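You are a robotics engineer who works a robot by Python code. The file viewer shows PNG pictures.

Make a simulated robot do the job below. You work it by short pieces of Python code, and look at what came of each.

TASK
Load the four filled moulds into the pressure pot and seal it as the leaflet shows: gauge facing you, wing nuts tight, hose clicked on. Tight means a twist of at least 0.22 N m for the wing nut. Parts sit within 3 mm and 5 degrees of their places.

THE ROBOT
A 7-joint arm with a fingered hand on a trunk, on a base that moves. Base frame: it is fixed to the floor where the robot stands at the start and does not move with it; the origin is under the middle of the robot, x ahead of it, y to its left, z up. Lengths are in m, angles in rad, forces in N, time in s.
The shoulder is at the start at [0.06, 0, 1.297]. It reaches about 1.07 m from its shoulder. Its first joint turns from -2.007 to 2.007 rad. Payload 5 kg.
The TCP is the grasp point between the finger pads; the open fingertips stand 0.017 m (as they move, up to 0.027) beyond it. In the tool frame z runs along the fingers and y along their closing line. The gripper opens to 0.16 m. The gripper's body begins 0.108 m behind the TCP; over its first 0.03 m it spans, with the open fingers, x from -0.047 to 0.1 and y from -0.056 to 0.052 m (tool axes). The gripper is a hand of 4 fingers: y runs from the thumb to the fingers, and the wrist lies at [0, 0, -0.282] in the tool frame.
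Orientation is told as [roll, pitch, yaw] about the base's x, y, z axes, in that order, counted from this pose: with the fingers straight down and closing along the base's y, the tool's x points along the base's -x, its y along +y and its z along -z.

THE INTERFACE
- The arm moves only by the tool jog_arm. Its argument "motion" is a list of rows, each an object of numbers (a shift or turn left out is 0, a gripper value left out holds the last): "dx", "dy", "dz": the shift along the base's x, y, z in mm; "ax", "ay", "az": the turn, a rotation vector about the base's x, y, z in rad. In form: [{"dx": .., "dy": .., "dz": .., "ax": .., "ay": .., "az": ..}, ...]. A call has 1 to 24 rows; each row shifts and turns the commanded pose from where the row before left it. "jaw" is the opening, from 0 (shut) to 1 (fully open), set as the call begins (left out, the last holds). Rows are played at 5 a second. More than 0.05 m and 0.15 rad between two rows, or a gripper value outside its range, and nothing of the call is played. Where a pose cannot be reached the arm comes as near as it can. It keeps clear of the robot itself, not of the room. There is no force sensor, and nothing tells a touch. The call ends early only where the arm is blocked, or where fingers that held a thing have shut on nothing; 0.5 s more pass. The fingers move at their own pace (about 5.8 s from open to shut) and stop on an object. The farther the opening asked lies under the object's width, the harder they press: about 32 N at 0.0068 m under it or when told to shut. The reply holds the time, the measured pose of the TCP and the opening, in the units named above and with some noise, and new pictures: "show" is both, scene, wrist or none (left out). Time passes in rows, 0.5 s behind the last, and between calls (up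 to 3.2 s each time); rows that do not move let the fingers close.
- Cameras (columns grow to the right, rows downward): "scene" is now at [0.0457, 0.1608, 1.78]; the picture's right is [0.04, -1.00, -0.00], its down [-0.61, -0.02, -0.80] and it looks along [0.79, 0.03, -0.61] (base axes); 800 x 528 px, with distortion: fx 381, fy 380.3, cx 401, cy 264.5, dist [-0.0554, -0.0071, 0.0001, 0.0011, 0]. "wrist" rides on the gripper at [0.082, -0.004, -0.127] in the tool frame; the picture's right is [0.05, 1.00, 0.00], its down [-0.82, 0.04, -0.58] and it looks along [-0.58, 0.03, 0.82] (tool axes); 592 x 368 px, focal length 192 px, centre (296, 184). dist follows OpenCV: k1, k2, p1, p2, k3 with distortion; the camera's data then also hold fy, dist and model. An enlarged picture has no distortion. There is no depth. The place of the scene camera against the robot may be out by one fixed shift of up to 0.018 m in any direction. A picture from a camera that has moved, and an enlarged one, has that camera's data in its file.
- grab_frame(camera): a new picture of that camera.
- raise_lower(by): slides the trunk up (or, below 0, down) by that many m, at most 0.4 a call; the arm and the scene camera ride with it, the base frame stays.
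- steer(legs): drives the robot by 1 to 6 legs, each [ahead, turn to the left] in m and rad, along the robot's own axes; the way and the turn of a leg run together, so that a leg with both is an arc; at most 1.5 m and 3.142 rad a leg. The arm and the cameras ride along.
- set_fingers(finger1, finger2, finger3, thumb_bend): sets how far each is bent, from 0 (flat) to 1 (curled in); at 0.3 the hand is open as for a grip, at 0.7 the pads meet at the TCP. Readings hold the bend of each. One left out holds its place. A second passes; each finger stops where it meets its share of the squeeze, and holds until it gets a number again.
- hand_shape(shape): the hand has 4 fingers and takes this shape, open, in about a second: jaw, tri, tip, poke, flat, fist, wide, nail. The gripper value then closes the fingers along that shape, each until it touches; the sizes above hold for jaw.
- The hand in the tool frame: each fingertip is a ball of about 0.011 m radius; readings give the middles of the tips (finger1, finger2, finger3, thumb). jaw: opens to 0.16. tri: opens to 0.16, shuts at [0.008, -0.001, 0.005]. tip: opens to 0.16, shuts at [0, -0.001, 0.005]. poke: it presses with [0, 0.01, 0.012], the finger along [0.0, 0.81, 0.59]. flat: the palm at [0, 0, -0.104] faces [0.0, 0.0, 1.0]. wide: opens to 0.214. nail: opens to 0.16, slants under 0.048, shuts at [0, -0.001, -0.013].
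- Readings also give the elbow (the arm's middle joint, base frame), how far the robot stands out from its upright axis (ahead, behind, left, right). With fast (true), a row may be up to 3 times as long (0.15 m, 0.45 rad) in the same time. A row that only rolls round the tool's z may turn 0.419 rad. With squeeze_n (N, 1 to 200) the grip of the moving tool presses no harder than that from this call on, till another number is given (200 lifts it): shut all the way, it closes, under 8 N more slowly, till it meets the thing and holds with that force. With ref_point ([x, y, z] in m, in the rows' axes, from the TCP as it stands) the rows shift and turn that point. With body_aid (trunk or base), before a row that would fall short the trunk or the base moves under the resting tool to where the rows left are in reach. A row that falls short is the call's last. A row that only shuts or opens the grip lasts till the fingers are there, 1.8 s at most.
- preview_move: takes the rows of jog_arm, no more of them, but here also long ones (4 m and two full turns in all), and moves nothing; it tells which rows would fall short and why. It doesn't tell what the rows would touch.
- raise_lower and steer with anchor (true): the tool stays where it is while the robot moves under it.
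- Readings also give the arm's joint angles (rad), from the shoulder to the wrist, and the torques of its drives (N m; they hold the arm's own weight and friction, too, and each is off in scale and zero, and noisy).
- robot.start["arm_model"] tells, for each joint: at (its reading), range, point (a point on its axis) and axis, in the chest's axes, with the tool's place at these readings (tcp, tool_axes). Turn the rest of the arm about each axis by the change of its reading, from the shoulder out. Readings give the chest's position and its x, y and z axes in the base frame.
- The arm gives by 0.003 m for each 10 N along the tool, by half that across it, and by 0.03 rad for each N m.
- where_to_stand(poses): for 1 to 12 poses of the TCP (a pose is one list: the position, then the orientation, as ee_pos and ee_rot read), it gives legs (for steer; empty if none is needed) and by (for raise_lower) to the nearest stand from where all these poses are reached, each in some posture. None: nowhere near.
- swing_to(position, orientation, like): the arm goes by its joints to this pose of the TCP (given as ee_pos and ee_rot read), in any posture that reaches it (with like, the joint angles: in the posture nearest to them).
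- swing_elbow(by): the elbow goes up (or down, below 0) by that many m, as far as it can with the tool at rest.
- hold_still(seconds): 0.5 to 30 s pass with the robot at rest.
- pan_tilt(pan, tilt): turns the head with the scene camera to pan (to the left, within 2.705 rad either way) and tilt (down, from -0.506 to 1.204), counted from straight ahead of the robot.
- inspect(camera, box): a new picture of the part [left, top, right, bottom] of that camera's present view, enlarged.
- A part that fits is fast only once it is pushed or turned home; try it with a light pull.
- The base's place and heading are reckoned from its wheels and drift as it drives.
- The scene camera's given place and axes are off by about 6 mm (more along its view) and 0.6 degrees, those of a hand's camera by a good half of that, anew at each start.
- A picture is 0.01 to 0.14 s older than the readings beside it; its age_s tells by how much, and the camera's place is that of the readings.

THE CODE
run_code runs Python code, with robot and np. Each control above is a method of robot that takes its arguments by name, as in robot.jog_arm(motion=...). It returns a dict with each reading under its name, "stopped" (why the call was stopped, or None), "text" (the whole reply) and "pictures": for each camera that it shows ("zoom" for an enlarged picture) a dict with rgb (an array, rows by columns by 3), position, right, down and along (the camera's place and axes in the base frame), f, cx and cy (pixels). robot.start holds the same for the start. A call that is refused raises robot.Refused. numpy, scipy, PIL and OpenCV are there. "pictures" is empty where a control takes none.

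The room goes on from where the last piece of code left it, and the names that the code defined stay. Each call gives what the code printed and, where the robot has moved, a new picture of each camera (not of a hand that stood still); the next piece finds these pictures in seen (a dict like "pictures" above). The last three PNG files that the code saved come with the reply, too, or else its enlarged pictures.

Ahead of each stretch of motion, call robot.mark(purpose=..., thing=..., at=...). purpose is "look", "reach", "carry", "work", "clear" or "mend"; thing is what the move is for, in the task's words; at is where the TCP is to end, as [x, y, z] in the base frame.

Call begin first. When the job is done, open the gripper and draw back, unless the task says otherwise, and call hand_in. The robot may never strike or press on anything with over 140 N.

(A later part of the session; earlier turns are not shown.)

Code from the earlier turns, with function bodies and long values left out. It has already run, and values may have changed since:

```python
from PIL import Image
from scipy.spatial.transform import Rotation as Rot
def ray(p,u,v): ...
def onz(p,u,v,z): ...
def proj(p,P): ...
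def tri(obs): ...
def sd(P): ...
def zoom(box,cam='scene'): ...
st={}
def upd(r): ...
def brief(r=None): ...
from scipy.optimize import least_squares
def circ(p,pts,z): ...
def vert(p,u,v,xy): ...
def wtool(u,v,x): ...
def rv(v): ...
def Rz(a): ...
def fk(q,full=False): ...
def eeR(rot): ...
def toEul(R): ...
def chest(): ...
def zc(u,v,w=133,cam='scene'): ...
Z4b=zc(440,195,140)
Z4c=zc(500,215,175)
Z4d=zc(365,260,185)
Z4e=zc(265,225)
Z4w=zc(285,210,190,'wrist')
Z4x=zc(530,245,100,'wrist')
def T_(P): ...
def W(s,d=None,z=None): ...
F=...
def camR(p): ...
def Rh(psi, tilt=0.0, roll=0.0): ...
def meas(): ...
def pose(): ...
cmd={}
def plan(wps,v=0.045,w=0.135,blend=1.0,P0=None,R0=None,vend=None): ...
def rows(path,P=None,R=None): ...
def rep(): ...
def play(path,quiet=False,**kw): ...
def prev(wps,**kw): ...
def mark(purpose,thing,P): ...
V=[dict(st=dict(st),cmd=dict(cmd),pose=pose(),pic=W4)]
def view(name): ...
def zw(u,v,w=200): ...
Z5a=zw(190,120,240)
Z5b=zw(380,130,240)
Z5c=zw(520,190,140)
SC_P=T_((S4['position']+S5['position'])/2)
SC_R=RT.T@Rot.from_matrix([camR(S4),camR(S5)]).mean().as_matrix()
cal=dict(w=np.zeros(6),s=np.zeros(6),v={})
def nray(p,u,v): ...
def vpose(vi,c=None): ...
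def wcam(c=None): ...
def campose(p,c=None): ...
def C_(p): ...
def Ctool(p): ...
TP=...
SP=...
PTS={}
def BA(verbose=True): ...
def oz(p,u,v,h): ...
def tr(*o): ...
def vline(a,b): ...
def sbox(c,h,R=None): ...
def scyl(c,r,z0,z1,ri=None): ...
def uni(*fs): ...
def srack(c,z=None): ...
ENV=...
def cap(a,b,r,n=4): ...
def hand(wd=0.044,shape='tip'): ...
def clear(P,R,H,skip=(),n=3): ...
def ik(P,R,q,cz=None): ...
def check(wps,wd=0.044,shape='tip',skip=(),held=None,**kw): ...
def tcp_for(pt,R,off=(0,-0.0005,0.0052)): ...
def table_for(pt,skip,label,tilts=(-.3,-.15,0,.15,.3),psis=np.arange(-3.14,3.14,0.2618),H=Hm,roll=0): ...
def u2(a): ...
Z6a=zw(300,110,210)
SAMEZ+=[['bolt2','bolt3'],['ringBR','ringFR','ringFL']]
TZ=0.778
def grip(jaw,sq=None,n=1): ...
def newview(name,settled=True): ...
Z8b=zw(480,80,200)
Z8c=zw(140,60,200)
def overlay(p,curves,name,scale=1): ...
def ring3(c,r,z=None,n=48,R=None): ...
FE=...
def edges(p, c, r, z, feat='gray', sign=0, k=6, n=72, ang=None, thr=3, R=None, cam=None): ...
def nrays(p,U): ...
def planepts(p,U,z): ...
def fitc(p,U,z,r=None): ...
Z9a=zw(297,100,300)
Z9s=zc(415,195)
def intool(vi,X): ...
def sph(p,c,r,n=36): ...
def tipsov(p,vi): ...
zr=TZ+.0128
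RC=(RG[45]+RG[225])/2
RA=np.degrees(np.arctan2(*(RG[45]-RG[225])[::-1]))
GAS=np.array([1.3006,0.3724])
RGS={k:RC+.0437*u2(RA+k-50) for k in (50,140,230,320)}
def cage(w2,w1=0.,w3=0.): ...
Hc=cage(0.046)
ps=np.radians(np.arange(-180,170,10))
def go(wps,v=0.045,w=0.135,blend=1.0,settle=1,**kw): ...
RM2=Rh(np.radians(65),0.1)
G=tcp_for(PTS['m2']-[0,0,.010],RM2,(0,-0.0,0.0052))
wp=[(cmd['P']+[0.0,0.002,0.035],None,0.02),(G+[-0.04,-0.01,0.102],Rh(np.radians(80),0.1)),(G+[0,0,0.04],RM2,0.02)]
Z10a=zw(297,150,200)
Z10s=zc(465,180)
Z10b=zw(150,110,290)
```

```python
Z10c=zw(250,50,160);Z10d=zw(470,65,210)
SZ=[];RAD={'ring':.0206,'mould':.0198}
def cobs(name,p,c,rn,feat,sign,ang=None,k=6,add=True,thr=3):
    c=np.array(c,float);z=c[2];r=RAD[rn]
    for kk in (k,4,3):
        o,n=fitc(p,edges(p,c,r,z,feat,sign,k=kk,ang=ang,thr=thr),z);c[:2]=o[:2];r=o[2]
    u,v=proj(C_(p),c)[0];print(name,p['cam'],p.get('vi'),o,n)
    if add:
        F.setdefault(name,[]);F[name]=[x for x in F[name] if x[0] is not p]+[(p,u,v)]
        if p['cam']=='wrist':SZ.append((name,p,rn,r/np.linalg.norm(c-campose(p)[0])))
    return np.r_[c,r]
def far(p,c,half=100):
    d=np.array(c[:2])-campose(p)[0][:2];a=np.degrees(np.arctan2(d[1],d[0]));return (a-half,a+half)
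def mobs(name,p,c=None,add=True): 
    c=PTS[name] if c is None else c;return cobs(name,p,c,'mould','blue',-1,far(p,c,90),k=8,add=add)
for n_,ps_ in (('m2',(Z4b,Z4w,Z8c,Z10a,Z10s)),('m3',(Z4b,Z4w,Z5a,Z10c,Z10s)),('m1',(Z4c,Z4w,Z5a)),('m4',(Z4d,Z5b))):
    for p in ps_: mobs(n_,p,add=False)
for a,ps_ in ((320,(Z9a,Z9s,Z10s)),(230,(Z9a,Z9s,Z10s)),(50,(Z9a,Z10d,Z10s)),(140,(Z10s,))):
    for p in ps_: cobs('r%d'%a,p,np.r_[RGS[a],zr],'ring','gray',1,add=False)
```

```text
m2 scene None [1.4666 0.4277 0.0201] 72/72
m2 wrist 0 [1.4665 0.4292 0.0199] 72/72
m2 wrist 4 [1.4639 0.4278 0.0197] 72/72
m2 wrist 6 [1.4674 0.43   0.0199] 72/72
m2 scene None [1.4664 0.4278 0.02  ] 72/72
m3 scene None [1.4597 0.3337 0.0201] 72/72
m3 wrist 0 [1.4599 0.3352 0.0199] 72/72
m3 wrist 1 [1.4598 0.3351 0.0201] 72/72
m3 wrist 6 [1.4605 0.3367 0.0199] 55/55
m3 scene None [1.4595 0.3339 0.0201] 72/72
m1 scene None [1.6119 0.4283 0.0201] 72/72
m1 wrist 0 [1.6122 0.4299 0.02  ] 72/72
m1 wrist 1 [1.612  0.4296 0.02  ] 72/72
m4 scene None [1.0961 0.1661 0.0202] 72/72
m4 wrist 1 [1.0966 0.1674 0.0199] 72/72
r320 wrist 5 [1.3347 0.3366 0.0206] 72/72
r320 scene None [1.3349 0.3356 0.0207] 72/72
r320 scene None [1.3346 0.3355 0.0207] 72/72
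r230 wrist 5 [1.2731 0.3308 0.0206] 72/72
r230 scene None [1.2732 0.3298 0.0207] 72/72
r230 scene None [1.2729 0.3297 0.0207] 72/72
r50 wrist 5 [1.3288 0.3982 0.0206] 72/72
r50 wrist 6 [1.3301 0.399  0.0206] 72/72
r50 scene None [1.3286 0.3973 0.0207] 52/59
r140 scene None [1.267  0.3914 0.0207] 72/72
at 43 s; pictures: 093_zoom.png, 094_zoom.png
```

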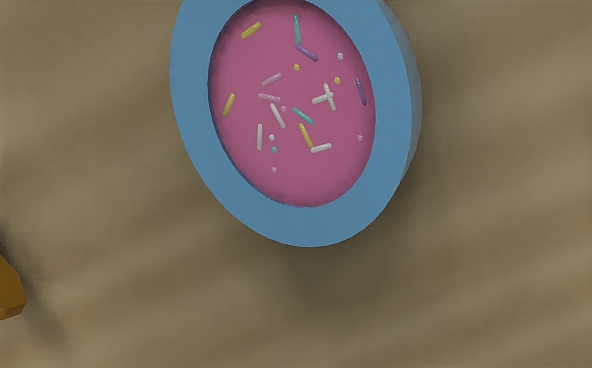

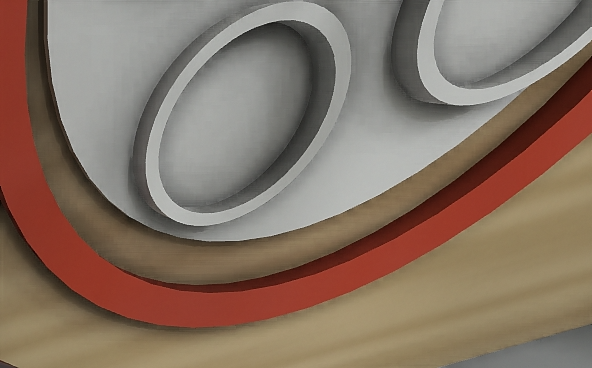

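```python
AUTO=set()
def BA(verbose=True,show=None):
    names=[k for k in F if len(F[k])>1];tn=list(TP)
    items=[(k,F[k]) for k in names]+[(k,TP[k][1]) for k in tn];al=[k for k,_ in items]
    vis=sorted({p['vi'] for _,o in items for p,_,_ in o if p['cam']=='wrist'});nv=len(vis)
    oi=[];oc=[];od=[];oa=[];odz=[]
    for i,(k,o) in enumerate(items):
        for p,u,v in o:
            oi.append(i);oc.append(vis.index(p['vi']) if p['cam']=='wrist' else nv);od.append(nray(p,u,v));oa.append(k in AUTO);odz.append(p.get('dz',0))
    oi,oc,od,oa,odz=map(np.array,(oi,oc,od,oa,odz))
    sp=[(c,i,np.array([nray(p,u,v) for u,v in pts])) for p,c,i,pts in SP]
    sz=[(al.index(k),vis.index(p['vi']),rn,a) for k,p,rn,a in SZ if k in al];rn=list(RAD)
    X0=np.array([tri([(C_(p),u,v) for p,u,v in o])[0] if len({(p['cam'],p.get('vi')) for p,_,_ in o})>1 else PTS[k] for k,o in items])
    x0=np.r_[cal['w'],cal['s'],0.011,0.0132,np.ravel([cal['v'].get(vi,np.zeros(6)) for vi in vis]),X0.ravel(),[RAD[k] for k in rn]]
    def unp(x): return dict(w=x[:6],s=x[6:12],r=x[12:14],v={vi:x[14+6*i:20+6*i] for i,vi in enumerate(vis)}),x[14+6*nv:-len(rn)].reshape(-1,3),dict(zip(rn,x[-len(rn):]))
    VP=np.array([V[vi]['pose'][0] for vi in vis]);VR=np.array([V[vi]['pose'][1] for vi in vis]);VS=np.array([V[vi].get('sig',1) for vi in vis])[:,None]
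    def res(x,sh=False):
        c,X,rad=unp(x);E=x[14:14+6*nv].reshape(-1,6)
        o=[c['w'][:3]/.004,c['w'][3:]/.007,c['s'][:3]/.012,c['s'][3:]/.012,(c['r']-[.011,.0132])/.0004,(E[:,:3]/.0006/VS).ravel(),(E[:,3:]/.001/VS).ravel(),(X-X0).ravel()/0.1,(x[-len(rn):]-x0[-len(rn):])/.01]
        dR=Rot.from_rotvec(E[:,3:]).as_matrix();R=dR@VR;P=VP-0.2*VR[:,:,2]+0.2*R[:,:,2]+E[:,:3];a,b=wcam(c)
        CP=np.vstack([P+R@a,SC_P+c['s'][:3]]);CR=np.concatenate([R@b,(SC_R@rv(c['s'][3:]))[None]])
        l=np.einsum('nji,nj->ni',CR[oc],X[oi]-CP[oc]-np.outer(odz,[0,0,1]));L=np.linalg.norm(l,axis=1);e=np.cross(l,od)
        sg=np.where(oc==nv,np.where(oa,.00015,.0004),np.where(oa,.00005+.0003*L,.0001+.001*L));o.append((e/sg[:,None]).ravel())
        es_=np.array([np.linalg.norm(X[i]-CP[j])*an-rad[r] for i,j,r,an in sz]);o.append(es_/.00008)
        for cc,i,D in sp: o.append((np.linalg.norm(np.cross(b.T@(cc-a),D),axis=1)-c['r'][i])/.001)
        for g in SAMEZ:
            z=np.array([X[al.index(k)][2] for k in g if k in al])
            if len(z):o.append((z-z.mean())/.0002)
        if sh:
            for i,k in enumerate(al):
                if show is None or k in show: print(k,X[i],(np.linalg.norm(e[oi==i],axis=1)*1000).round(1))
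        return np.concatenate(o)
    s=least_squares(res,x0,x_scale=0.001,loss='soft_l1',f_scale=2,max_nfev=40);c,X,rad=unp(s.x);cal.update(c);PTS.update(dict(zip(al,X)));RAD.update(rad)
    sg=np.sqrt(np.diag(np.linalg.inv(s.jac.T@s.jac)))
    if verbose: res(s.x,True)
    print('cost %.1f'%s.cost,'w',(c['w']*1e3).round(1),'+-',(sg[:6]*1e3).round(1),'s',(c['s']*1e3).round(1),{k:round(v,5) for k,v in rad.items()})
    if verbose: print({k:(v*1000).round(1) for k,v in list(c['v'].items())[-4:]})
V[4]['sig']=2
for n_,ps_ in (('m2',(Z4b,Z4w,Z8c,Z10a,Z10s)),('m3',(Z4b,Z4w,Z5a,Z10c,Z10s)),('m1',(Z4c,Z4w,Z5a)),('m4',(Z4d,Z5b))):
    F[n_]=[];AUTO.add(n_)
    for p in ps_: mobs(n_,p)
for a,ps_ in ((320,(Z9a,Z9s,Z10s)),(230,(Z9a,Z9s,Z10s)),(50,(Z9a,Z10d,Z10s))):
    AUTO.add('r%d'%a)
    for p in ps_: cobs('r%d'%a,p,np.r_[RGS[a],zr],'ring','gray',1)
for n_,ps_ in (('ringFR',(Z4x,Z6a)),('ringBR',(Z4x,Z6a,Z4e)),('ringFL',(Z5c,Z6a))):
    F[n_]=[];AUTO.add(n_)
    for p in ps_: cobs(n_,p,PTS[n_],'ring','gray',1)
SAMEZ[-1]+=['r320','r230','r50']
F['nutR'].append((Z10b,301,90));F['nutH'].append((Z8b,148,316));F['plate'].append((Z8b,464,253))
TP.pop('thPIP',None)
TP['f1DIP10']=(6,[(Z10s,289,201),(Z10a,581,143)]);TP['thDIP10']=(6,[(Z10s,507,180),(Z10a,82,248)])
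BA()
```

```text
m2 scene None [1.4666 0.4277 0.0201] 72/72
m2 wrist 0 [1.4665 0.4292 0.0199] 72/72
m2 wrist 4 [1.4639 0.4278 0.0197] 72/72
m2 wrist 6 [1.4674 0.43   0.0199] 72/72
m2 scene None [1.4664 0.4278 0.02  ] 72/72
m3 scene None [1.4597 0.3337 0.0201] 72/72
m3 wrist 0 [1.4599 0.3352 0.0199] 72/72
m3 wrist 1 [1.4598 0.3351 0.0201] 72/72
m3 wrist 6 [1.4605 0.3367 0.0199] 55/55
m3 scene None [1.4595 0.3339 0.0201] 72/72
m1 scene None [1.6119 0.4283 0.0201] 72/72
m1 wrist 0 [1.6122 0.4299 0.02  ] 72/72
m1 wrist 1 [1.612  0.4296 0.02  ] 72/72
m4 scene None [1.0961 0.1661 0.0202] 72/72
m4 wrist 1 [1.0966 0.1674 0.0199] 72/72
r320 wrist 5 [1.3347 0.3366 0.0206] 72/72
r320 scene None [1.3349 0.3356 0.0207] 72/72
r320 scene None [1.3346 0.3355 0.0207] 72/72
r230 wrist 5 [1.2731 0.3308 0.0206] 72/72
r230 scene None [1.2732 0.3298 0.0207] 72/72
r230 scene None [1.2729 0.3297 0.0207] 72/72
r50 wrist 5 [1.3288 0.3982 0.0206] 72/72
r50 wrist 6 [1.3301 0.399  0.0206] 72/72
r50 scene None [1.3286 0.3973 0.0207] 52/59
ringFR wrist 0 [0.8101 0.3385 0.0207] 72/72
ringFR wrist 2 [0.8103 0.3392 0.0205] 72/72
ringBR wrist 0 [0.8087 0.4007 0.0207] 72/72
ringBR wrist 2 [0.8091 0.4008 0.0206] 72/72
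ringBR scene None [0.8092 0.4006 0.0206] 50/53
ringFL wrist 1 [0.7489 0.3384 0.0207] 64/71
ringFL wrist 2 [0.7487 0.3381 0.0206] 72/72
lugBL [1.4628 0.2395 0.7846] [0.2 0.3 0.4]
lugBR [1.6103 0.2538 0.7846] [0.1 0.3 0.2]
lugFL [1.4768 0.0918 0.7846] [0.2 0.5]
nip [1.4873 0.166  0.8046] [0.3 0.5]
nutR [1.5498 0.3243 0.7872] [0.6 1.  0.1 0.1]
m1 [1.6134 0.4303 0.8151] [0.  0.  0.1]
m2 [1.4675 0.4296 0.8152] [0.2 0.1 0.  0.1 0.1]
m3 [1.4606 0.3355 0.8152] [0.2 0.2 0.1 0.  0.1]
studBR [1.3571 0.2171 0.9246] [0.7 0.3 0.4]
nutF [1.1194 0.0557 0.7872] [0.  0.1]
knob [0.7792 0.3698 0.8801] [0.5 2.  0.8 0.2]
ringBR [0.809  0.4013 0.7904] [0.  0.1 0.1]
studBL [1.2087 0.217  0.9247] [0. 0.]
nutH [1.1473 0.3212 0.7872] [0.5 0.2 0.5]
m4 [1.0962 0.1669 0.8151] [0.1 0.2]
bolt3 [1.1787 0.4572 0.7842] [0.3 0.7]
nutC [0.9449 0.4114 0.7872] [0.3 0.7 0.1 0.1]
plate [1.0448 0.2488 0.7796] [0.1 0.7 0.6]
bolt2 [0.9845 0.4572 0.7842] [0.2 0.  0.2]
ringFR [0.8103 0.3393 0.7904] [0.1 0. ]
ringFL [0.7483 0.3382 0.7904] [0. 0.]
r320 [1.3352 0.3363 0.7904] [0.  0.2 0.1]
r230 [1.2734 0.3305 0.7904] [0.  0.2 0.1]
r50 [1.3292 0.3982 0.7903] [0.  0.1 0.2]
f1PIP [1.2274 0.1939 1.0872] [0.1 0. ]
f1DIP [1.2013 0.1926 1.0551] [0.3 0.1]
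f2DIP [1.2515 0.2269 1.0385] [0.1 0. ]
thDIP [1.3442 0.2319 1.044 ] [0.3 0.1]
f1DIP10 [1.3962 0.4143 0.8592] [0.2 0.1]
thDIP10 [1.5036 0.3951 0.8665] [0.1 0. ]
cost 34.4 w [-1.8 -1.2  2.   2.2  2.9 -1.6] +- [0.7 0.4 1.1 1.4 1.2 1. ] s [ 10.2  -8.3 -11.6   0.8   0.   -0.4] {'ring': np.float64(0.02071), 'mould': np.float64(0.02004)}
{3: array([-0.1, -0.1, -0.2, -0.1,  0.2, -0. ]), 4: array([ 1. ,  0.1,  1.7, -0.2, -0.5,  0. ]), 5: array([ 0.1, -0.1,  0. , -0. , -0.1,  0.3]), 6: array([-0.1, -0.7, -0.1, -0.4,  0.5, -0.1])}
at 43 s; pictures: none, as the robot has not moved
```

```python
def near(p,c,half=70):
    a=far(p,c,half);return (a[0]+180,a[1]+180)
for p,k in ((Z10a,'m2'),(Z8c,'m2'),(Z10s,'m2'),(Z10s,'m3')):
    U=edges(p,PTS[k],.02,TZ,'blue',-1,k=8,ang=near(p,PTS[k]))
    s=least_squares(lambda z:np.linalg.norm(planepts(p,U,z[0])-PTS[k][:2],axis=1)-.02,[TZ],x_scale=.001);print('bottom z',s.x,np.abs(s.fun).max())
def err(): 
    P,R=vpose(len(V)-1);return P-cmd['P']
print('offset',err())
G=tcp_for(PTS['m2']-[0,0,.010],RM2,(0,0.0,0.0052))-err()*0.7
mark('reach','filled mould',G)
go([(G+[0,0,0.02],RM2),(G,RM2)],v=0.016,blend=0.7,settle=0)
r=grip(0,8)
```

```text
bottom z [0.7782] 0.00021231711797756875
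bottom z [0.7781] 0.0002283183911196661
bottom z [0.7782] 0.0003270321679323951
bottom z [0.7782] 0.0003211175474526519
offset [-0.0017 -0.0002  0.    ]
t 44.4 stop None | cmd [1.4685 0.4293 0.8103] fk-cmd [ 1.   0.2 -1.6] ee-cmd [-1.1 -0.3 -1.5] rot err [-0.002  0.002  0.004] w 0.0585
   q [0.393, 1.36, 0.154, 1.011, -0.45, 0.801, -1.578] tau [-1.37, -31.06, -0.43, -10.48, -0.09, -0.12, 0.11] chest z 1.2971 elbow [1.374 0.113 1.339]
t 47.7 w 0.0236 None tips [[0.0303, 0.0099, 0.006], [-0.0004, 0.0289, 0.0055], [-0.0306, 0.0042, 0.0052], [0.0003, -0.0298, 0.0043]] [0.7, 0.61, 0.72, 0.61]
at 48 s; pictures: scene, wrist
```

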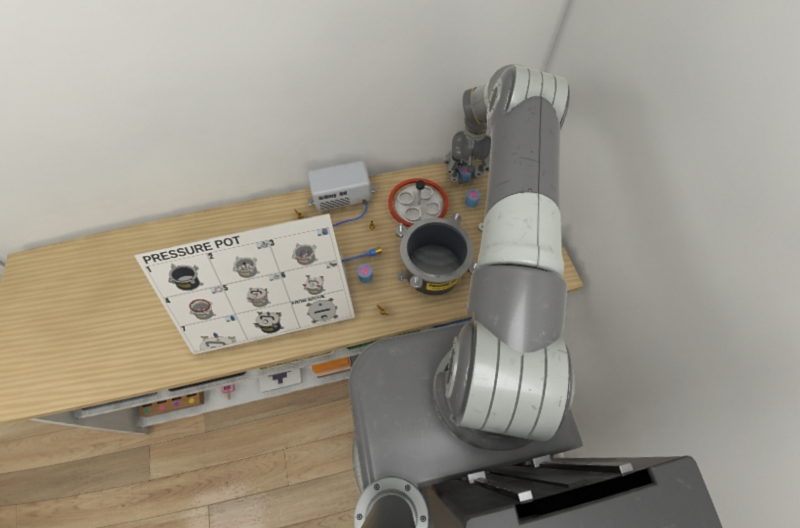

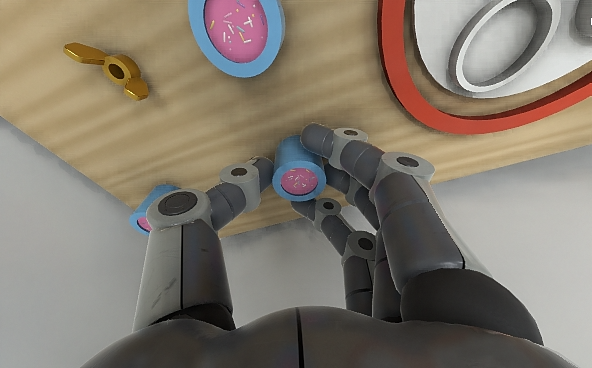

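```python
TZ=0.7782;HM=0.037
W11=newview('v11');Z11a=zw(300,168,110);Z11s=zc(460,180);Z11b=zw(500,50,180)
def fitmould(ps_,c0,verbose=True,k=8):
    # top centre c and tilt (2) from the far top edge, inner rim, sides and near bottom edge
    x=np.r_[c0,0,0];obs=[]
    for kk in (k,5,3):
        c=x[:3];R=rv([x[3],x[4],0]);obs=[]
        for p in ps_:
            b=c-HM*R[:,2]
            obs.append((p,0,edges(p,c,.02,c[2],'blue',-1,k=kk,ang=far(p,c,88),R=R,thr=5)))
            obs.append((p,HM,edges(p,b,.02,b[2],'blue',-1,k=kk,ang=near(p,c,72),R=R,thr=5)))
        D=[(campose(p)[0],h,nrays(p,U)@campose(p)[1].T,1 if p['cam']=='wrist' else 0.3) for p,h,U in obs]
        def f(x):
            n=rv([x[3],x[4],0])[:,2];o=[]
            for a,h,d,wt in D:
                cc=x[:3]-h*n;X=a+d*(((cc-a)@n)/(d@n))[:,None];o.append(wt*(np.linalg.norm(X-cc,axis=1)-RAD['mould']))
            return np.concatenate(o)
        for fs in (.0004,.0001): s=least_squares(f,x,loss='cauchy',f_scale=fs,x_scale=[.001]*3+[.02]*2);x=s.x
    if verbose: print('top',x[:3],'tilt',x[3:].round(3),'bottom',x[:3]-HM*rv([x[3],x[4],0])[:,2],'inl',(np.abs(s.fun)<.0002).sum(),len(s.fun))
    return x[:3],rv([x[3],x[4],0])
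fitmould([Z10a],PTS['m2'])
c,R=fitmould([Z11a],PTS['m2'],k=14);print(intool(len(V)-1,c))
fitmould([Z11s],PTS['m2'])
cobs('r50',Z11b,PTS['r50'],'ring','gray',1)
overlay(Z11a,[ring3(c,.02,R=R),ring3(c-HM*R[:,2],.02,R=R)]+tipsov(Z11a,len(V)-1),'a.png',1.5);overlay(Z11s,[ring3(c,.02,R=R),ring3(c-HM*R[:,2],.02,R=R)],'b.png');
```

```text
cam-derived minus cmd [-0.6  1.9 -1.5] [ 0.0012 -0.0003  0.0068] readings minus cmd [-0.   0.  -1.3] [ 0.001  -0.0001  0.0031]
top [1.4675 0.4296 0.8153] tilt [0.003 0.002] bottom [1.4674 0.4297 0.7783] inl 144 144
top [1.4668 0.429  0.8167] tilt [ 0.026 -0.033] bottom [1.468  0.43   0.7797] inl 100 104
[ 0.0007  0.0009 -0.0078]
top [1.3227 0.1527 1.1501] tilt [ 0.785 -0.232] bottom [1.3304 0.1787 1.1248] inl 58 65
r50 wrist 7 [1.3293 0.3987 0.0208] 62/62
at 48 s; pictures: a.png, b.png
```

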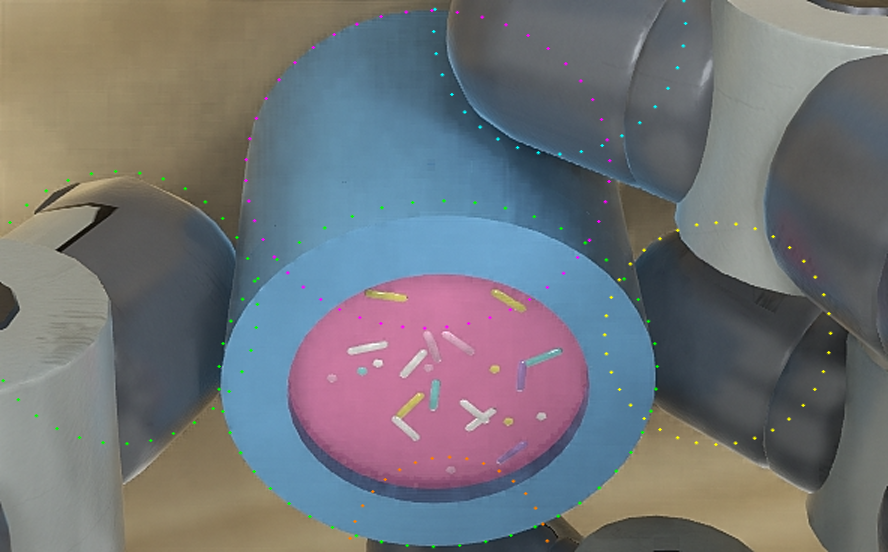

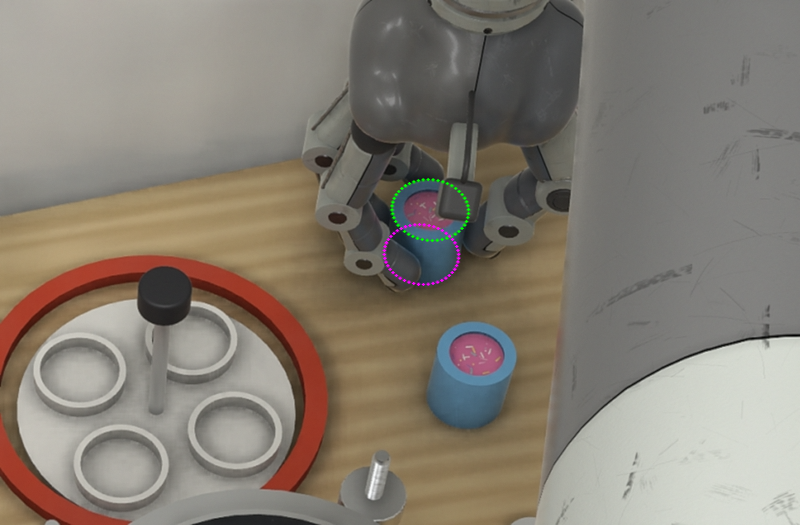

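```python
FE['green']=lambda I:I[...,1]
FE['cyan']=lambda I:(I[...,1]+I[...,2])/2-I[...,0]
c=PTS['m2'];print(fitc(Z10a,edges(Z10a,c,.014,c[2],'cyan',1,k=5),c[2]),fitc(Z10a,edges(Z10a,c,.02,c[2],'gray',-1,k=4,ang=near(Z10a,c),thr=1),c[2]))
RMI=fitc(Z10a,edges(Z10a,c,.014,c[2],'cyan',1,k=5),c[2])[0][2]
def fitmould(ps_,c0,t0=(0,0),verbose=True,k=14):
    x=np.r_[c0,t0]
    for kk in (k,8,4,3):
        c=x[:3];R=rv([x[3],x[4],0]);obs=[]
        for p in ps_:
            b=c-HM*R[:,2]
            obs.append((p,0,.02004,edges(p,c,.02,c[2],'cyan',-1,k=kk,ang=far(p,c,88),R=R,thr=5)))
            obs.append((p,0,RMI,edges(p,c,RMI,c[2],'cyan',1,k=kk,R=R,thr=5,ang=near(p,c,85))))
            obs.append((p,0,RMI,edges(p,c,RMI,c[2],'green',1,k=kk,R=R,thr=5,ang=far(p,c,85))))
            obs.append((p,HM,.02004,edges(p,b,.02,b[2],'blue',-1,k=kk*2,ang=near(p,c,72),R=R,thr=5)))
        D=[(campose(p)[0],h,r,nrays(p,U)@campose(p)[1].T,1 if p['cam']=='wrist' else 0.3) for p,h,r,U in obs]
        def f(x):
            n=rv([x[3],x[4],0])[:,2];o=[]
            for a,h,r,d,wt in D:
                cc=x[:3]-h*n;X=a+d*(((cc-a)@n)/(d@n))[:,None];o.append(wt*(np.linalg.norm(X-cc,axis=1)-r))
            return np.concatenate(o)
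        for fs in (.0004,.0001): s=least_squares(f,x,loss='cauchy',f_scale=fs,x_scale=[.001]*3+[.02]*2);x=s.x
    if verbose: print('top',x[:3],'tilt',x[3:].round(3),'bottom',x[:3]-HM*rv([x[3],x[4],0])[:,2],'inl',(np.abs(s.fun)<.00015).sum(),len(s.fun))
    return x[:3],rv([x[3],x[4],0])
def mcur(c,R): return [ring3(c,.02,R=R),ring3(c-HM*R[:,2],.02,R=R),ring3(c,RMI,R=R)]
fitmould([Z10a],PTS['m2'],k=6)
c,R=fitmould([Z11a],PTS['m2'],k=14);print(intool(len(V)-1,c))
overlay(Z11a,mcur(c,R),'a.png',1.5);
```

```text
(array([1.4672, 0.4291, 0.0135]), '72/72') (array([1.4674, 0.4297, 0.0201]), '69/72')
top [1.4671 0.4289 0.8159] tilt [ 0.017 -0.006] bottom [1.4674 0.4296 0.7789] inl 192 288
top [1.4667 0.4289 0.8177] tilt [ 0.01  -0.022] bottom [1.4675 0.4293 0.7807] inl 142 234
[ 0.0007  0.001  -0.0088]
at 48 s; pictures: a.png
```

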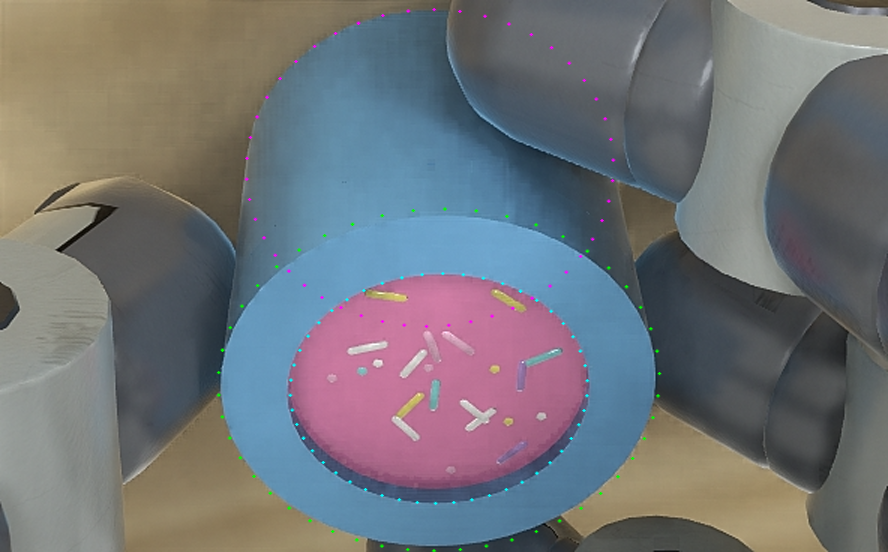

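```python
RMI=0.014
fitmould([Z10a],PTS['m2'],k=6)
c,R=fitmould([Z11a],PTS['m2'],k=14);print(intool(len(V)-1,c))
overlay(Z11a,mcur(c,R),'a.png',1.5);
def hold(c,R):
    P,Rt=vpose(len(V)-1);return Rt.T@(c-HM*R[:,2]-P),Rt.T@R[:,2]
hb,hn=hold(c,R);print(hb,hn)
def level(R,n):
    # smallest turn of R that brings the held axis n (tool frame) upright
    w=R@n;a=np.cross(w,[0,0,1]);return rv(a/max(np.linalg.norm(a),1e-9)*np.arcsin(np.linalg.norm(a)))@R
def heldm(hb,hn):
    a=np.cross(hn,[0,1,0]);a/=np.linalg.norm(a);b=np.cross(hn,a)
    return [np.r_[hb+hn*h+.017*(a*np.cos(t)+b*np.sin(t)),.003] for h in(.003,.034) for t in np.arange(0,6.28,.52)]
RP=level(Rh(np.radians(55),0.1),hn);PP=PTS['r50']+[0,0,.004]-RP@hb
ENV.pop('m2',None)
wp=[(cmd['P']+[0,0,0.024],None,0.01),(PP+[0.01,0,0.008],RP),(PP,RP,0.008)]
check(wp,0.03,'jaw',held=heldm(hb,hn),v=0.025)
```

```text
top [1.4675 0.4298 0.8149] tilt [-0.     0.001] bottom [1.4675 0.4298 0.7779] inl 287 288
top [1.4674 0.4306 0.8157] tilt [-0.013 -0.017] bottom [1.468  0.4301 0.7787] inl 244 244
[-0.0009  0.001  -0.0067]
[0.003  0.0003 0.0301] [-0.1058  0.0212 -0.9942]
12 rows; clearance [(3, 'rack', 'held', 11), (4, 'table', 'held', 0), (18, 'gasket', 'held', 6), (31, 'wallB', 'f3', 0), (34, 'm3', 'th', 5), (62, 'nutR', 'th', 0)]
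   q end [ 0.21  1.17  0.13  1.39 -0.44  0.57 -1.05  0.  ] min [ 0.21  1.17  0.13  1.03 -0.45  0.57 -1.57  0.  ] max [ 0.39  1.35  0.15  1.39 -0.44  0.8  -1.05  0.  ]
12 rows: every row is in reach
at 48 s; pictures: scene, wrist, a.png
```

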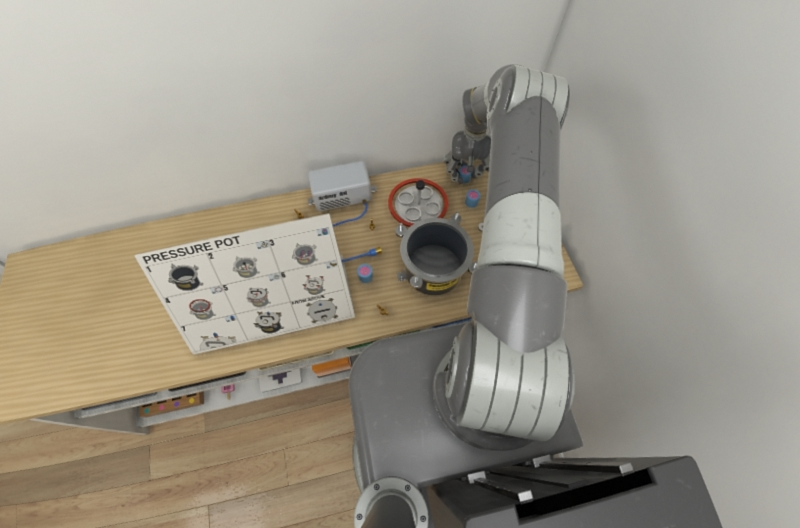

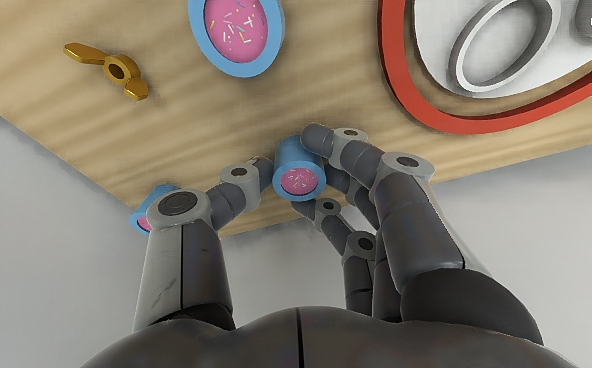

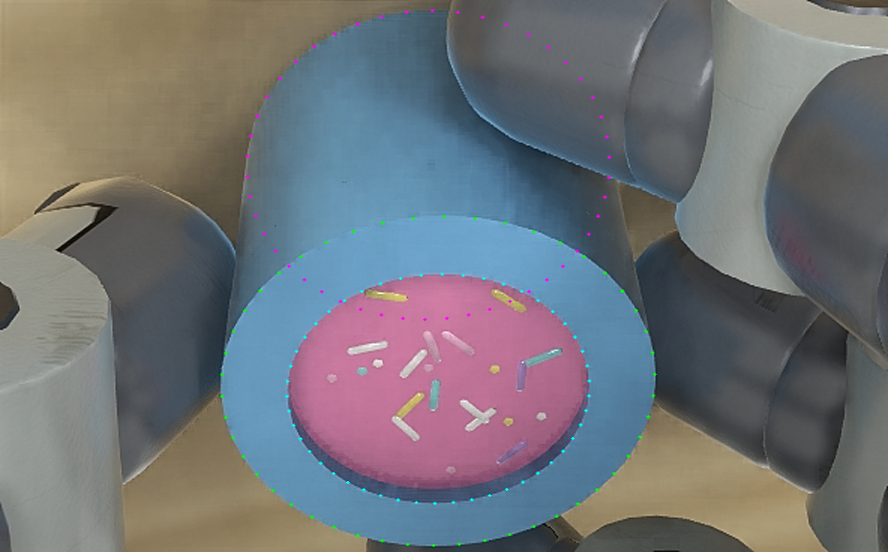

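```python
PP=PTS['r50']+[0,0,.005]-RP@hb
wp=[(cmd['P']+[0,0,0.027],None,0.011),(PP+[0.008,0,0.009],RP),(PP,RP,0.008)]
mark('carry','filled mould',PP-[0,0,.013])
go(wp,v=0.025,settle=2)
W12=newview('v12');Z12a=zw(300,160,120);Z12s=zc(420,195);Z12b=zw(305,110,220)
def held_now(p):
    global hb,hn
    P,Rt=vpose(p['vi']);n=Rt@hn;c,R=fitmould([p],P+Rt@hb+HM*n,(-n[1],n[0]));hb,hn=hold(c,R);print('in hand',hb,hn);return c,R
c,R=held_now(Z12a)
```

```text
t 50.7 stop None | cmd [1.3299 0.3975 0.8255] fk-cmd [ 2.   0.5 -0.3] ee-cmd [0.4 0.3 0.9] rot err [ 0.    -0.004  0.002] w 0.0223
   q [0.173, 1.171, 0.075, 1.391, -0.353, 0.56, -1.114] tau [-0.81, -29.55, -1.22, -9.8, -0.19, -0.21, 0.11] chest z 1.2971 elbow [1.292 0.122 1.415]
cam-derived minus cmd [1.3 2.2 1.5] [ 0.0009 -0.0047  0.0042] readings minus cmd [1.2 0.4 0.3] [ 0.0002 -0.0044  0.0017]
top [1.3301 0.3992 0.8331] tilt [ 0.002 -0.009] bottom [1.3304 0.3993 0.7961] inl 103 107
in hand [0.003  0.0004 0.03  ] [-0.102   0.0234 -0.9945]
at 51 s; pictures: scene, wrist, 106_zoom.png, 107_zoom.png, 108_zoom.png
```

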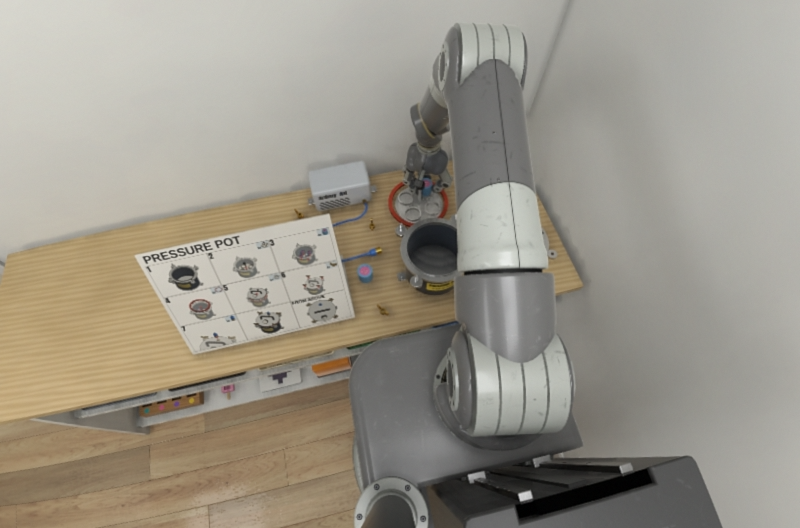

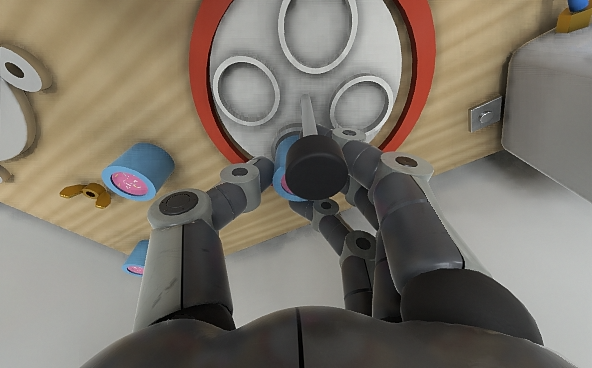

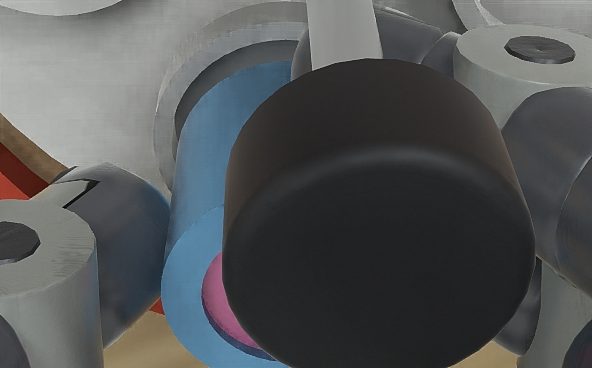

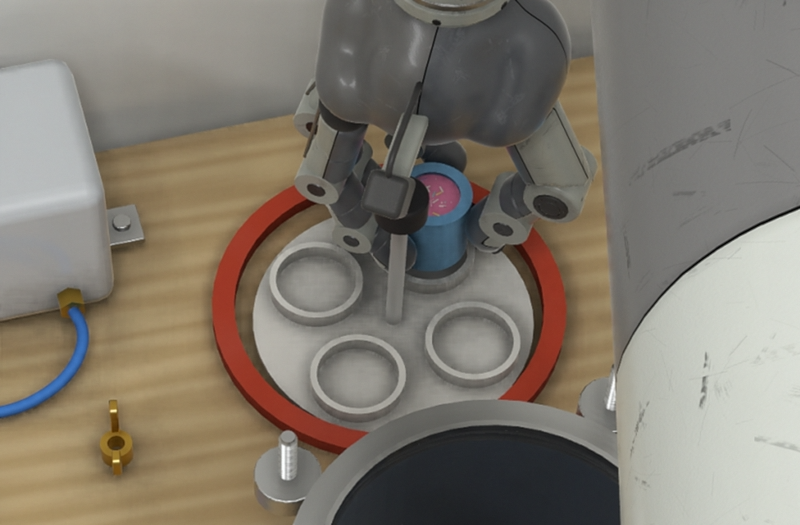

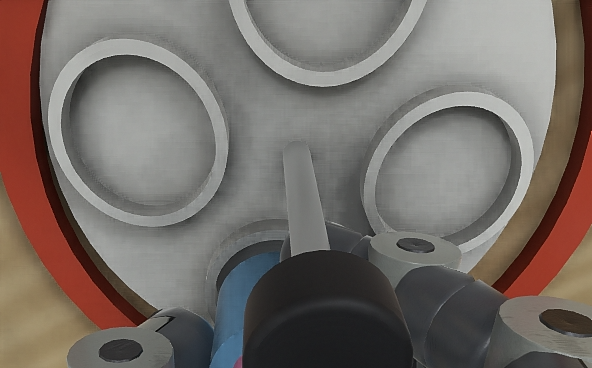

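```python
Z12c=zw(315,40,130)
PTS['r140']=np.r_[RGS[140],PTS['r50'][2]];AUTO.add('r140');SAMEZ[-1].append('r140')
cobs('r140',Z10s,PTS['r140'],'ring','gray',1)
cobs('r140',Z12b,PTS['r140'],'ring','gray',1);cobs('r320',Z12b,PTS['r320'],'ring','gray',1);cobs('r230',Z12c,PTS['r230'],'ring','gray',1,k=12)
BA(show=['r50','r140','r230','r320'])
print('r50 from others',PTS['r140']+PTS['r320']-PTS['r230'])
P,Rt=vpose(len(V)-1);b=P+Rt@hb;print('bottom',b,'offset',(b-PTS['r50'])*1000,'axis',Rt@hn)
c,R=held_now(Z12a)
overlay(Z12a,mcur(c,R)+[ring3(PTS['r50'],.0207)],'a.png',1.5);im=overlay(Z12s,mcur(c,R)+[ring3(PTS['r50'],.0207)],'b.png',3);Image.fromarray(im[450:950,950:1700]).save('b.png')
U=edges(Z12b,PTS['r320'],.0207,TZ+.004,'gray',-1,k=6,ang=far(Z12b,PTS['r320'],50),thr=.5)
s=least_squares(lambda z:np.linalg.norm(planepts(Z12b,U,z[0])-PTS['r320'][:2],axis=1)-.0207,[TZ],x_scale=.001,loss='cauchy',f_scale=.0002);print('plate z',s.x)
```

```text
r140 scene None [1.2674 0.3923 0.0207] 72/72
r140 wrist 8 [1.2685 0.3929 0.0209] 59/64
r320 wrist 8 [1.3366 0.3367 0.0208] 71/72
r230 wrist 8 [1.2744 0.3308 0.0208] 51/51
r320 [1.3355 0.3359 0.7913] [0.  0.1 0.2 0. ]
r230 [1.2737 0.33   0.7913] [0.  0.2 0.1 0. ]
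r50 [1.3295 0.3977 0.7913] [0.  0.1 0.2 0. ]
r140 [1.2678 0.3917 0.7914] [0.1 0. ]
cost 36.5 w [-1.2 -1.4  1.2  1.9  2.7 -1.7] +- [0.6 0.4 1.  1.3 1.1 0.9] s [ 10.5  -8.8 -11.2   1.1   0.   -0.4] {'ring': np.float64(0.02071), 'mould': np.float64(0.02004)}
{5: array([ 0.1, -0. ,  0.2, -0. , -0.1,  0.3]), 6: array([ 0.2, -0.6,  0.1, -0.3,  0.3, -0.2]), 7: array([-0. , -0.1, -0.2, -0.1, -0. ,  0. ]), 8: array([-0.5, -0.1, -0.5, -0.1,  0.3,  0.1])}
r50 from others [1.3296 0.3976 0.7914]
bottom [1.3299 0.3992 0.7956] offset [0.3278 1.4579 4.2936] axis [-0.0083 -0.0022  1.    ]
top [1.3293 0.3985 0.8333] tilt [ 0.002 -0.009] bottom [1.3296 0.3985 0.7963] inl 103 107
in hand [0.0036 0.0002 0.0292] [-0.1018  0.0236 -0.9945]
plate z [0.7834]
at 51 s; pictures: a.png, b.png
```

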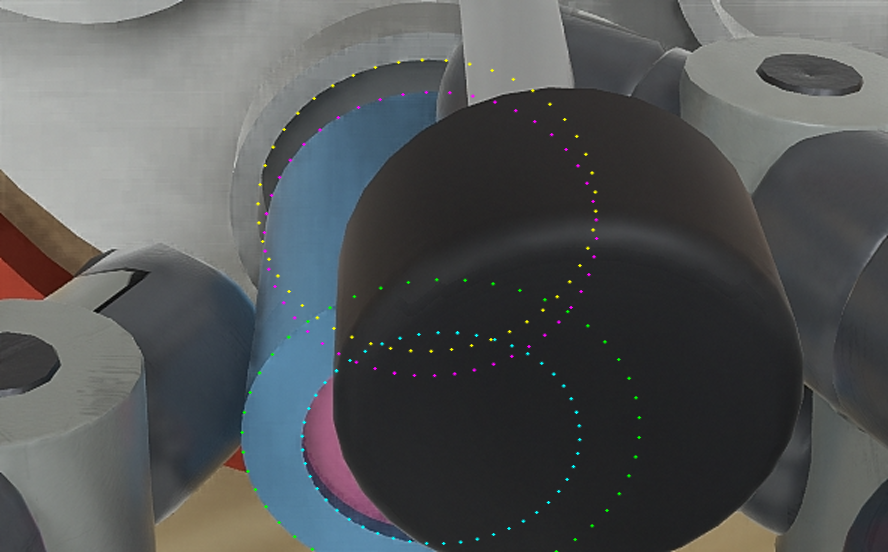

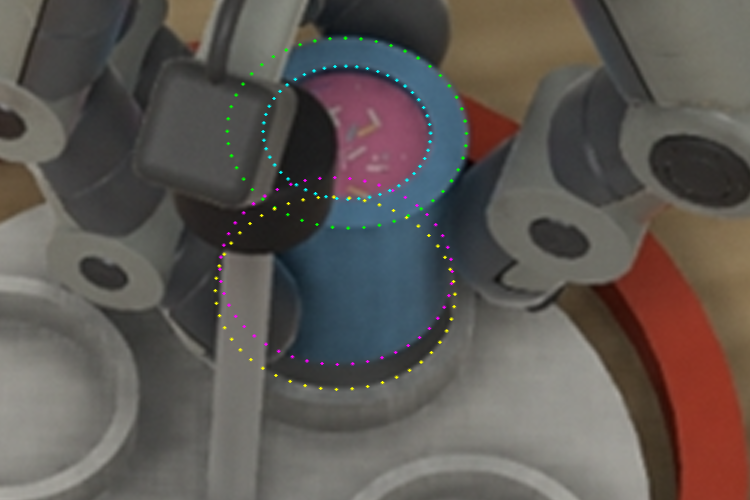

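```python
TZ=0.7791
def locate(p,names,feat='gray'):
    # refine this view's position from known seats
    vi=p['vi'];obs=[]
    for kk in (10,4):
        obs=[(q,k,edges(q,PTS[k],RAD['ring'],PTS[k][2],'gray',1,k=kk)) for q,k in names]
        def f(e):
            cal['v'][vi]=e;return np.concatenate([np.linalg.norm(planepts(q,U,PTS[k][2])-PTS[k][:2],axis=1)-RAD['ring'] for q,k,U in obs]+[e[:3]*.1,e[3:]*.1])
        for fs in (.0005,.0001):
            s=least_squares(f,cal['v'].get(vi,np.zeros(6)),x_scale=.001,loss='cauchy',f_scale=fs);cal['v'][vi]=s.x
    print('view corr',(s.x*1000).round(1),(np.abs(s.fun)<.0002).sum(),len(s.fun))
P0=cmd['P'].copy()
go([(P0+[-.0001,-.0008,-.002],None),(P0+[-.0001,-.0008,-.007],None)],v=0.003,blend=0.3)
W13=newview('v13');Z13a=zw(300,160,120);Z13b=zw(305,90,240)
locate(Z13b,[(Z13b,k) for k in ('r140','r230','r320')])
c,R=held_now(Z13a);print('offset',(c-HM*R[:,2]-PTS['r50'])*1000)
```

```text
t 51.8 stop None | cmd [1.3298 0.3967 0.8185] fk-cmd [ 0.2  0.6 -0. ] ee-cmd [-1.4  0.6 -2.1] rot err [ 0.001 -0.004  0.001] w 0.022
   q [0.169, 1.183, 0.073, 1.388, -0.351, 0.548, -1.105] tau [-2.22, -29.06, -0.95, -9.58, -0.11, -0.28, 0.08] chest z 1.2971 elbow [1.289 0.125 1.408]
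cam-derived minus cmd [-1.6  0.2 -0.5] [ 0.0002 -0.0042  0.0025] readings minus cmd [-0.6  0.6 -1.1] [ 0.0009 -0.0044  0.001 ]
view corr [ 0.9  0.1  0.3 -2.3  0.8 -5.1] 172 185
top [1.3302 0.3989 0.8221] tilt [ 0.024 -0.054] bottom [1.3322 0.3998 0.7852] inl 72 84
in hand [-0.0004 -0.0009  0.0329] [-0.0562  0.0474 -0.9973]
offset [ 2.6483  2.0861 -6.0762]
at 52 s; pictures: scene, wrist, 113_zoom.png, 114_zoom.png
```

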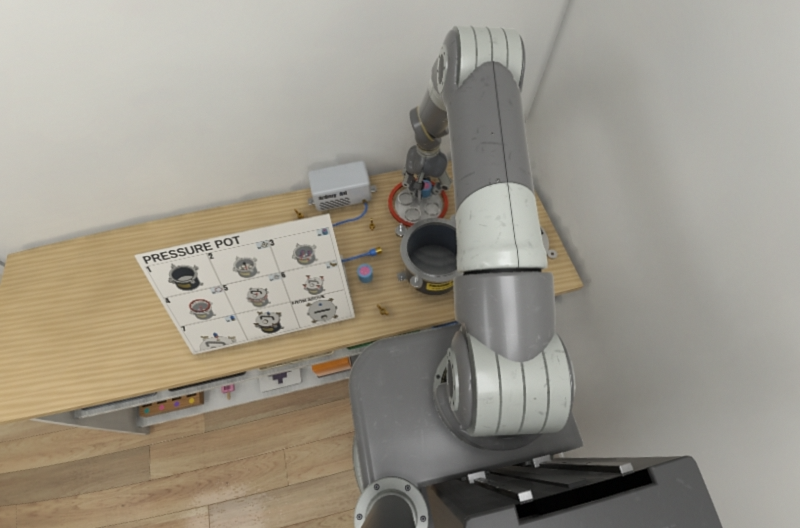

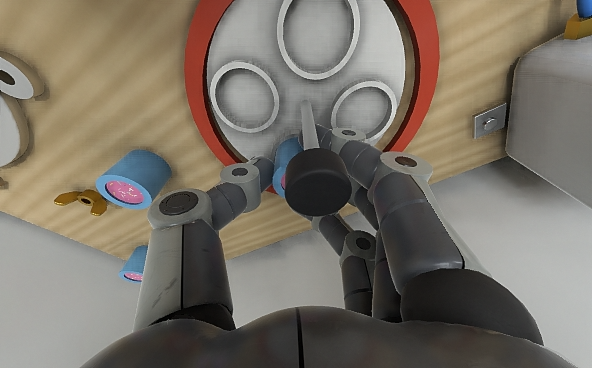

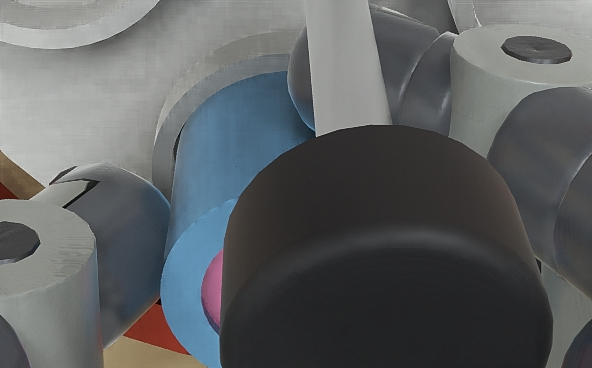

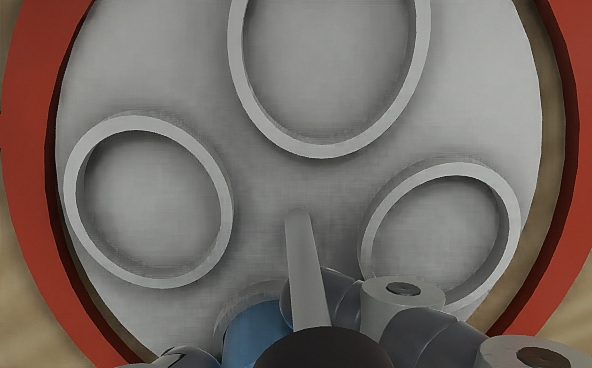

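```python
go([(cmd['P']+[0,0,-.005],None)],v=0.003,blend=0.3,settle=0)
mark('clear','filled mould',cmd['P']+[0,0,.03])
r=grip(0.35)
ENV['p50']=scyl(PTS['r50'],.02,TZ,.8204)
RM1=Rh(np.radians(50),0.22);G=tcp_for(PTS['m1']-[0,0,.009],RM1,(0,0,0.0052))
wp=[(cmd['P']+[0.0,0.0,0.035],None,0.015),(G+[-0.03,-0.005,0.05],RM1),(G+[-0.004,-0.004,0.035],RM1,0.015)]
check(wp+[(G+[0,0,.025],RM1),(G,RM1,.01)],0.056,'jaw',v=0.035)
```

```text
t 52.6 stop None | cmd [1.3298 0.3967 0.8135] fk-cmd [-0.1 -0.9 -1.5] ee-cmd [-0.7  0.6 -0.6] rot err [-0.001 -0.004  0.001] w 0.0213
   q [0.168, 1.196, 0.072, 1.381, -0.351, 0.545, -1.103] tau [-2.31, -26.11, -0.47, -8.39, -0.05, 0.05, 0.14] chest z 1.2972 elbow [1.289 0.126 1.402]
t 54.3 w 0.0571 None tips [[0.0295, 0.0378, 0.0056], [0.001, 0.0415, 0.006], [-0.0297, 0.0376, 0.0058], [0.0003, -0.0411, 0.0037]] [0.57, 0.55, 0.56, 0.56]
17 rows; clearance [(7, 'm1', 'f2', 14), (7, 'p50', 'f2', 0), (7, 'rack', 'f1', 0), (10, 'table', 'f1', 16), (18, 'wallR', 'th', 14), (19, 'gasket', 'th', 0)]
   q end [ 0.51  1.45  0.08  0.8  -0.39  0.79 -1.5   0.  ] min [ 0.17  1.13  0.08  0.8  -0.39  0.55 -1.5   0.  ] max [ 0.51  1.45  0.08  1.42 -0.35  0.79 -1.11  0.  ]
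17 rows: every row is in reach
at 54 s; pictures: scene, wrist
```

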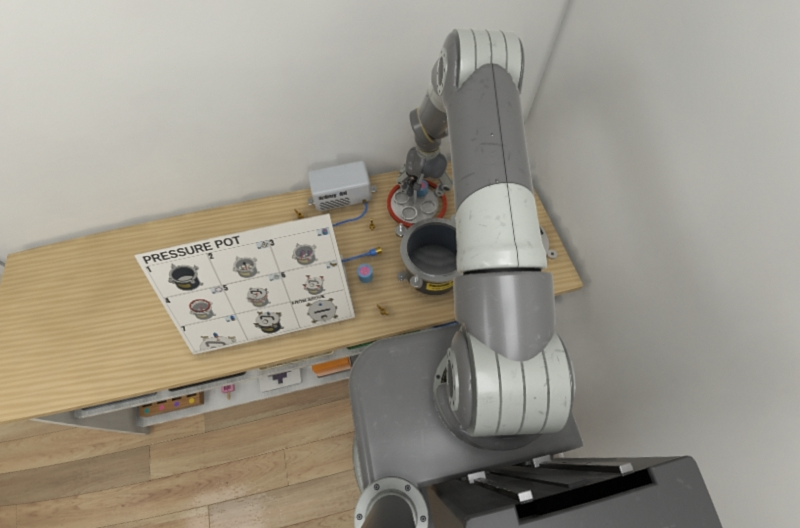

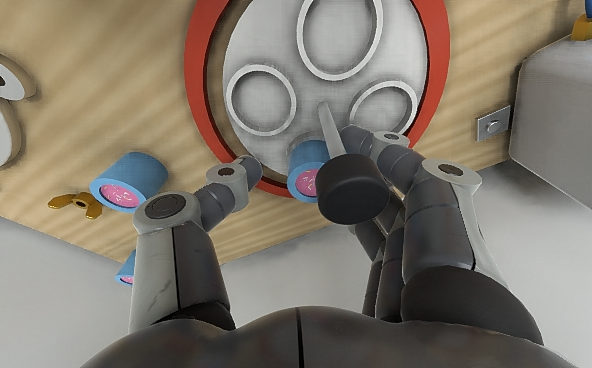

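```python
W14=newview('v14');Z14a=zw(315,110,280);Z14s=zc(418,195)
RR=0.04375;ZR=PTS['r50'][2]
def rings(rc,ra): return {k:np.r_[rc+RR*u2(ra+k-50),ZR] for k in (50,140,230,320)}
def fitrack(ps_,rc,ra,which,ks=(25,10,4),z=None):
    x=np.r_[rc,ra];z=z or ZR
    for kk in ks:
        g=rings(x[:2],x[2]);obs=[(k,planepts(p,edges(p,g[k],.02071,z,'gray',1,k=kk),z)) for p in ps_ for k in which]
        def f(x):
            g=rings(x[:2],x[2]);return np.concatenate([np.linalg.norm(P-g[k][:2],axis=1)-.02071 for k,P in obs])
        for fs in (.001,.0002): s=least_squares(f,x,x_scale=[.001,.001,1],loss='cauchy',f_scale=fs);x=s.x
    print('rack',x,(np.abs(s.fun)<.0003).sum(),len(s.fun));return x[:2],x[2]
g0=(PTS['r50']+PTS['r230'])[:2]/2+0.011*cmd['R'][:2,1]
fitrack([Z14a],g0,50.4,(140,230,320));RC,RA=fitrack([Z14s],g0,50.4,(140,230,320),ks=(12,6,4))
def setrack():
    ENV['rack']=uni(scyl(RC,.068,TZ,ZR),scyl(RC,.003,TZ,TZ+.1),scyl(RC,.0125,TZ+.089,TZ+.102))
    for k,c in rings(RC,RA).items():
        if 'p%d'%k in ENV: ENV['p%d'%k]=scyl(c,.02,TZ,.8204)
setrack();print(intool(len(V)-1,np.r_[RC,.874]),intool(len(V)-1,rings(RC,RA)[50]+[0,0,.02]))
y=cmd['R'][:,1].copy();x=cmd['R'][:,0].copy();y[2]=x[2]=0
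wp=[(cmd['P']+y*.004+[0,0,.003],None,0.005),(cmd['P']+y*.004-x*.004+[0.0,0.0,0.035],None,0.015),(cmd['P']+y*.0-x*.022+[0.0,0.0,0.045],None,0.02),(G+[-0.03,-0.005,0.05],RM1),(G+[-0.004,-0.004,0.035],RM1,0.015)]
check(wp,0.056,'jaw',v=0.035)
```

```text
cam-derived minus cmd [-1.6  0.4  0.2] [-0.0017 -0.0029  0.0054] readings minus cmd [-1.1  0.6 -0.9] [-0.0001 -0.0031  0.0049]
rack [ 1.2901  0.3702 52.1858] 159 166
rack [ 1.2899  0.3702 52.16  ] 196 204
[ 0.0375  0.0175 -0.0651] [0.0008 0.0139 0.0019]
16 rows; clearance [(-6, 'p50', 'f2', 0), (4, 'rack', 'f1', 0), (16, 'table', 'f1', 0), (17, 'gasket', 'th', 0), (20, 'm1', 'f2', 15), (22, 'wallR', 'th', 15)]
   q end [ 0.51  1.35  0.08  0.92 -0.38  0.77 -1.49  0.  ] min [ 0.17  1.13  0.08  0.92 -0.39  0.55 -1.49  0.  ] max [ 0.51  1.35  0.08  1.39 -0.35  0.77 -1.11  0.  ]
16 rows: every row is in reach
at 54 s; pictures: scene, wrist, 121_zoom.png, 122_zoom.png
```

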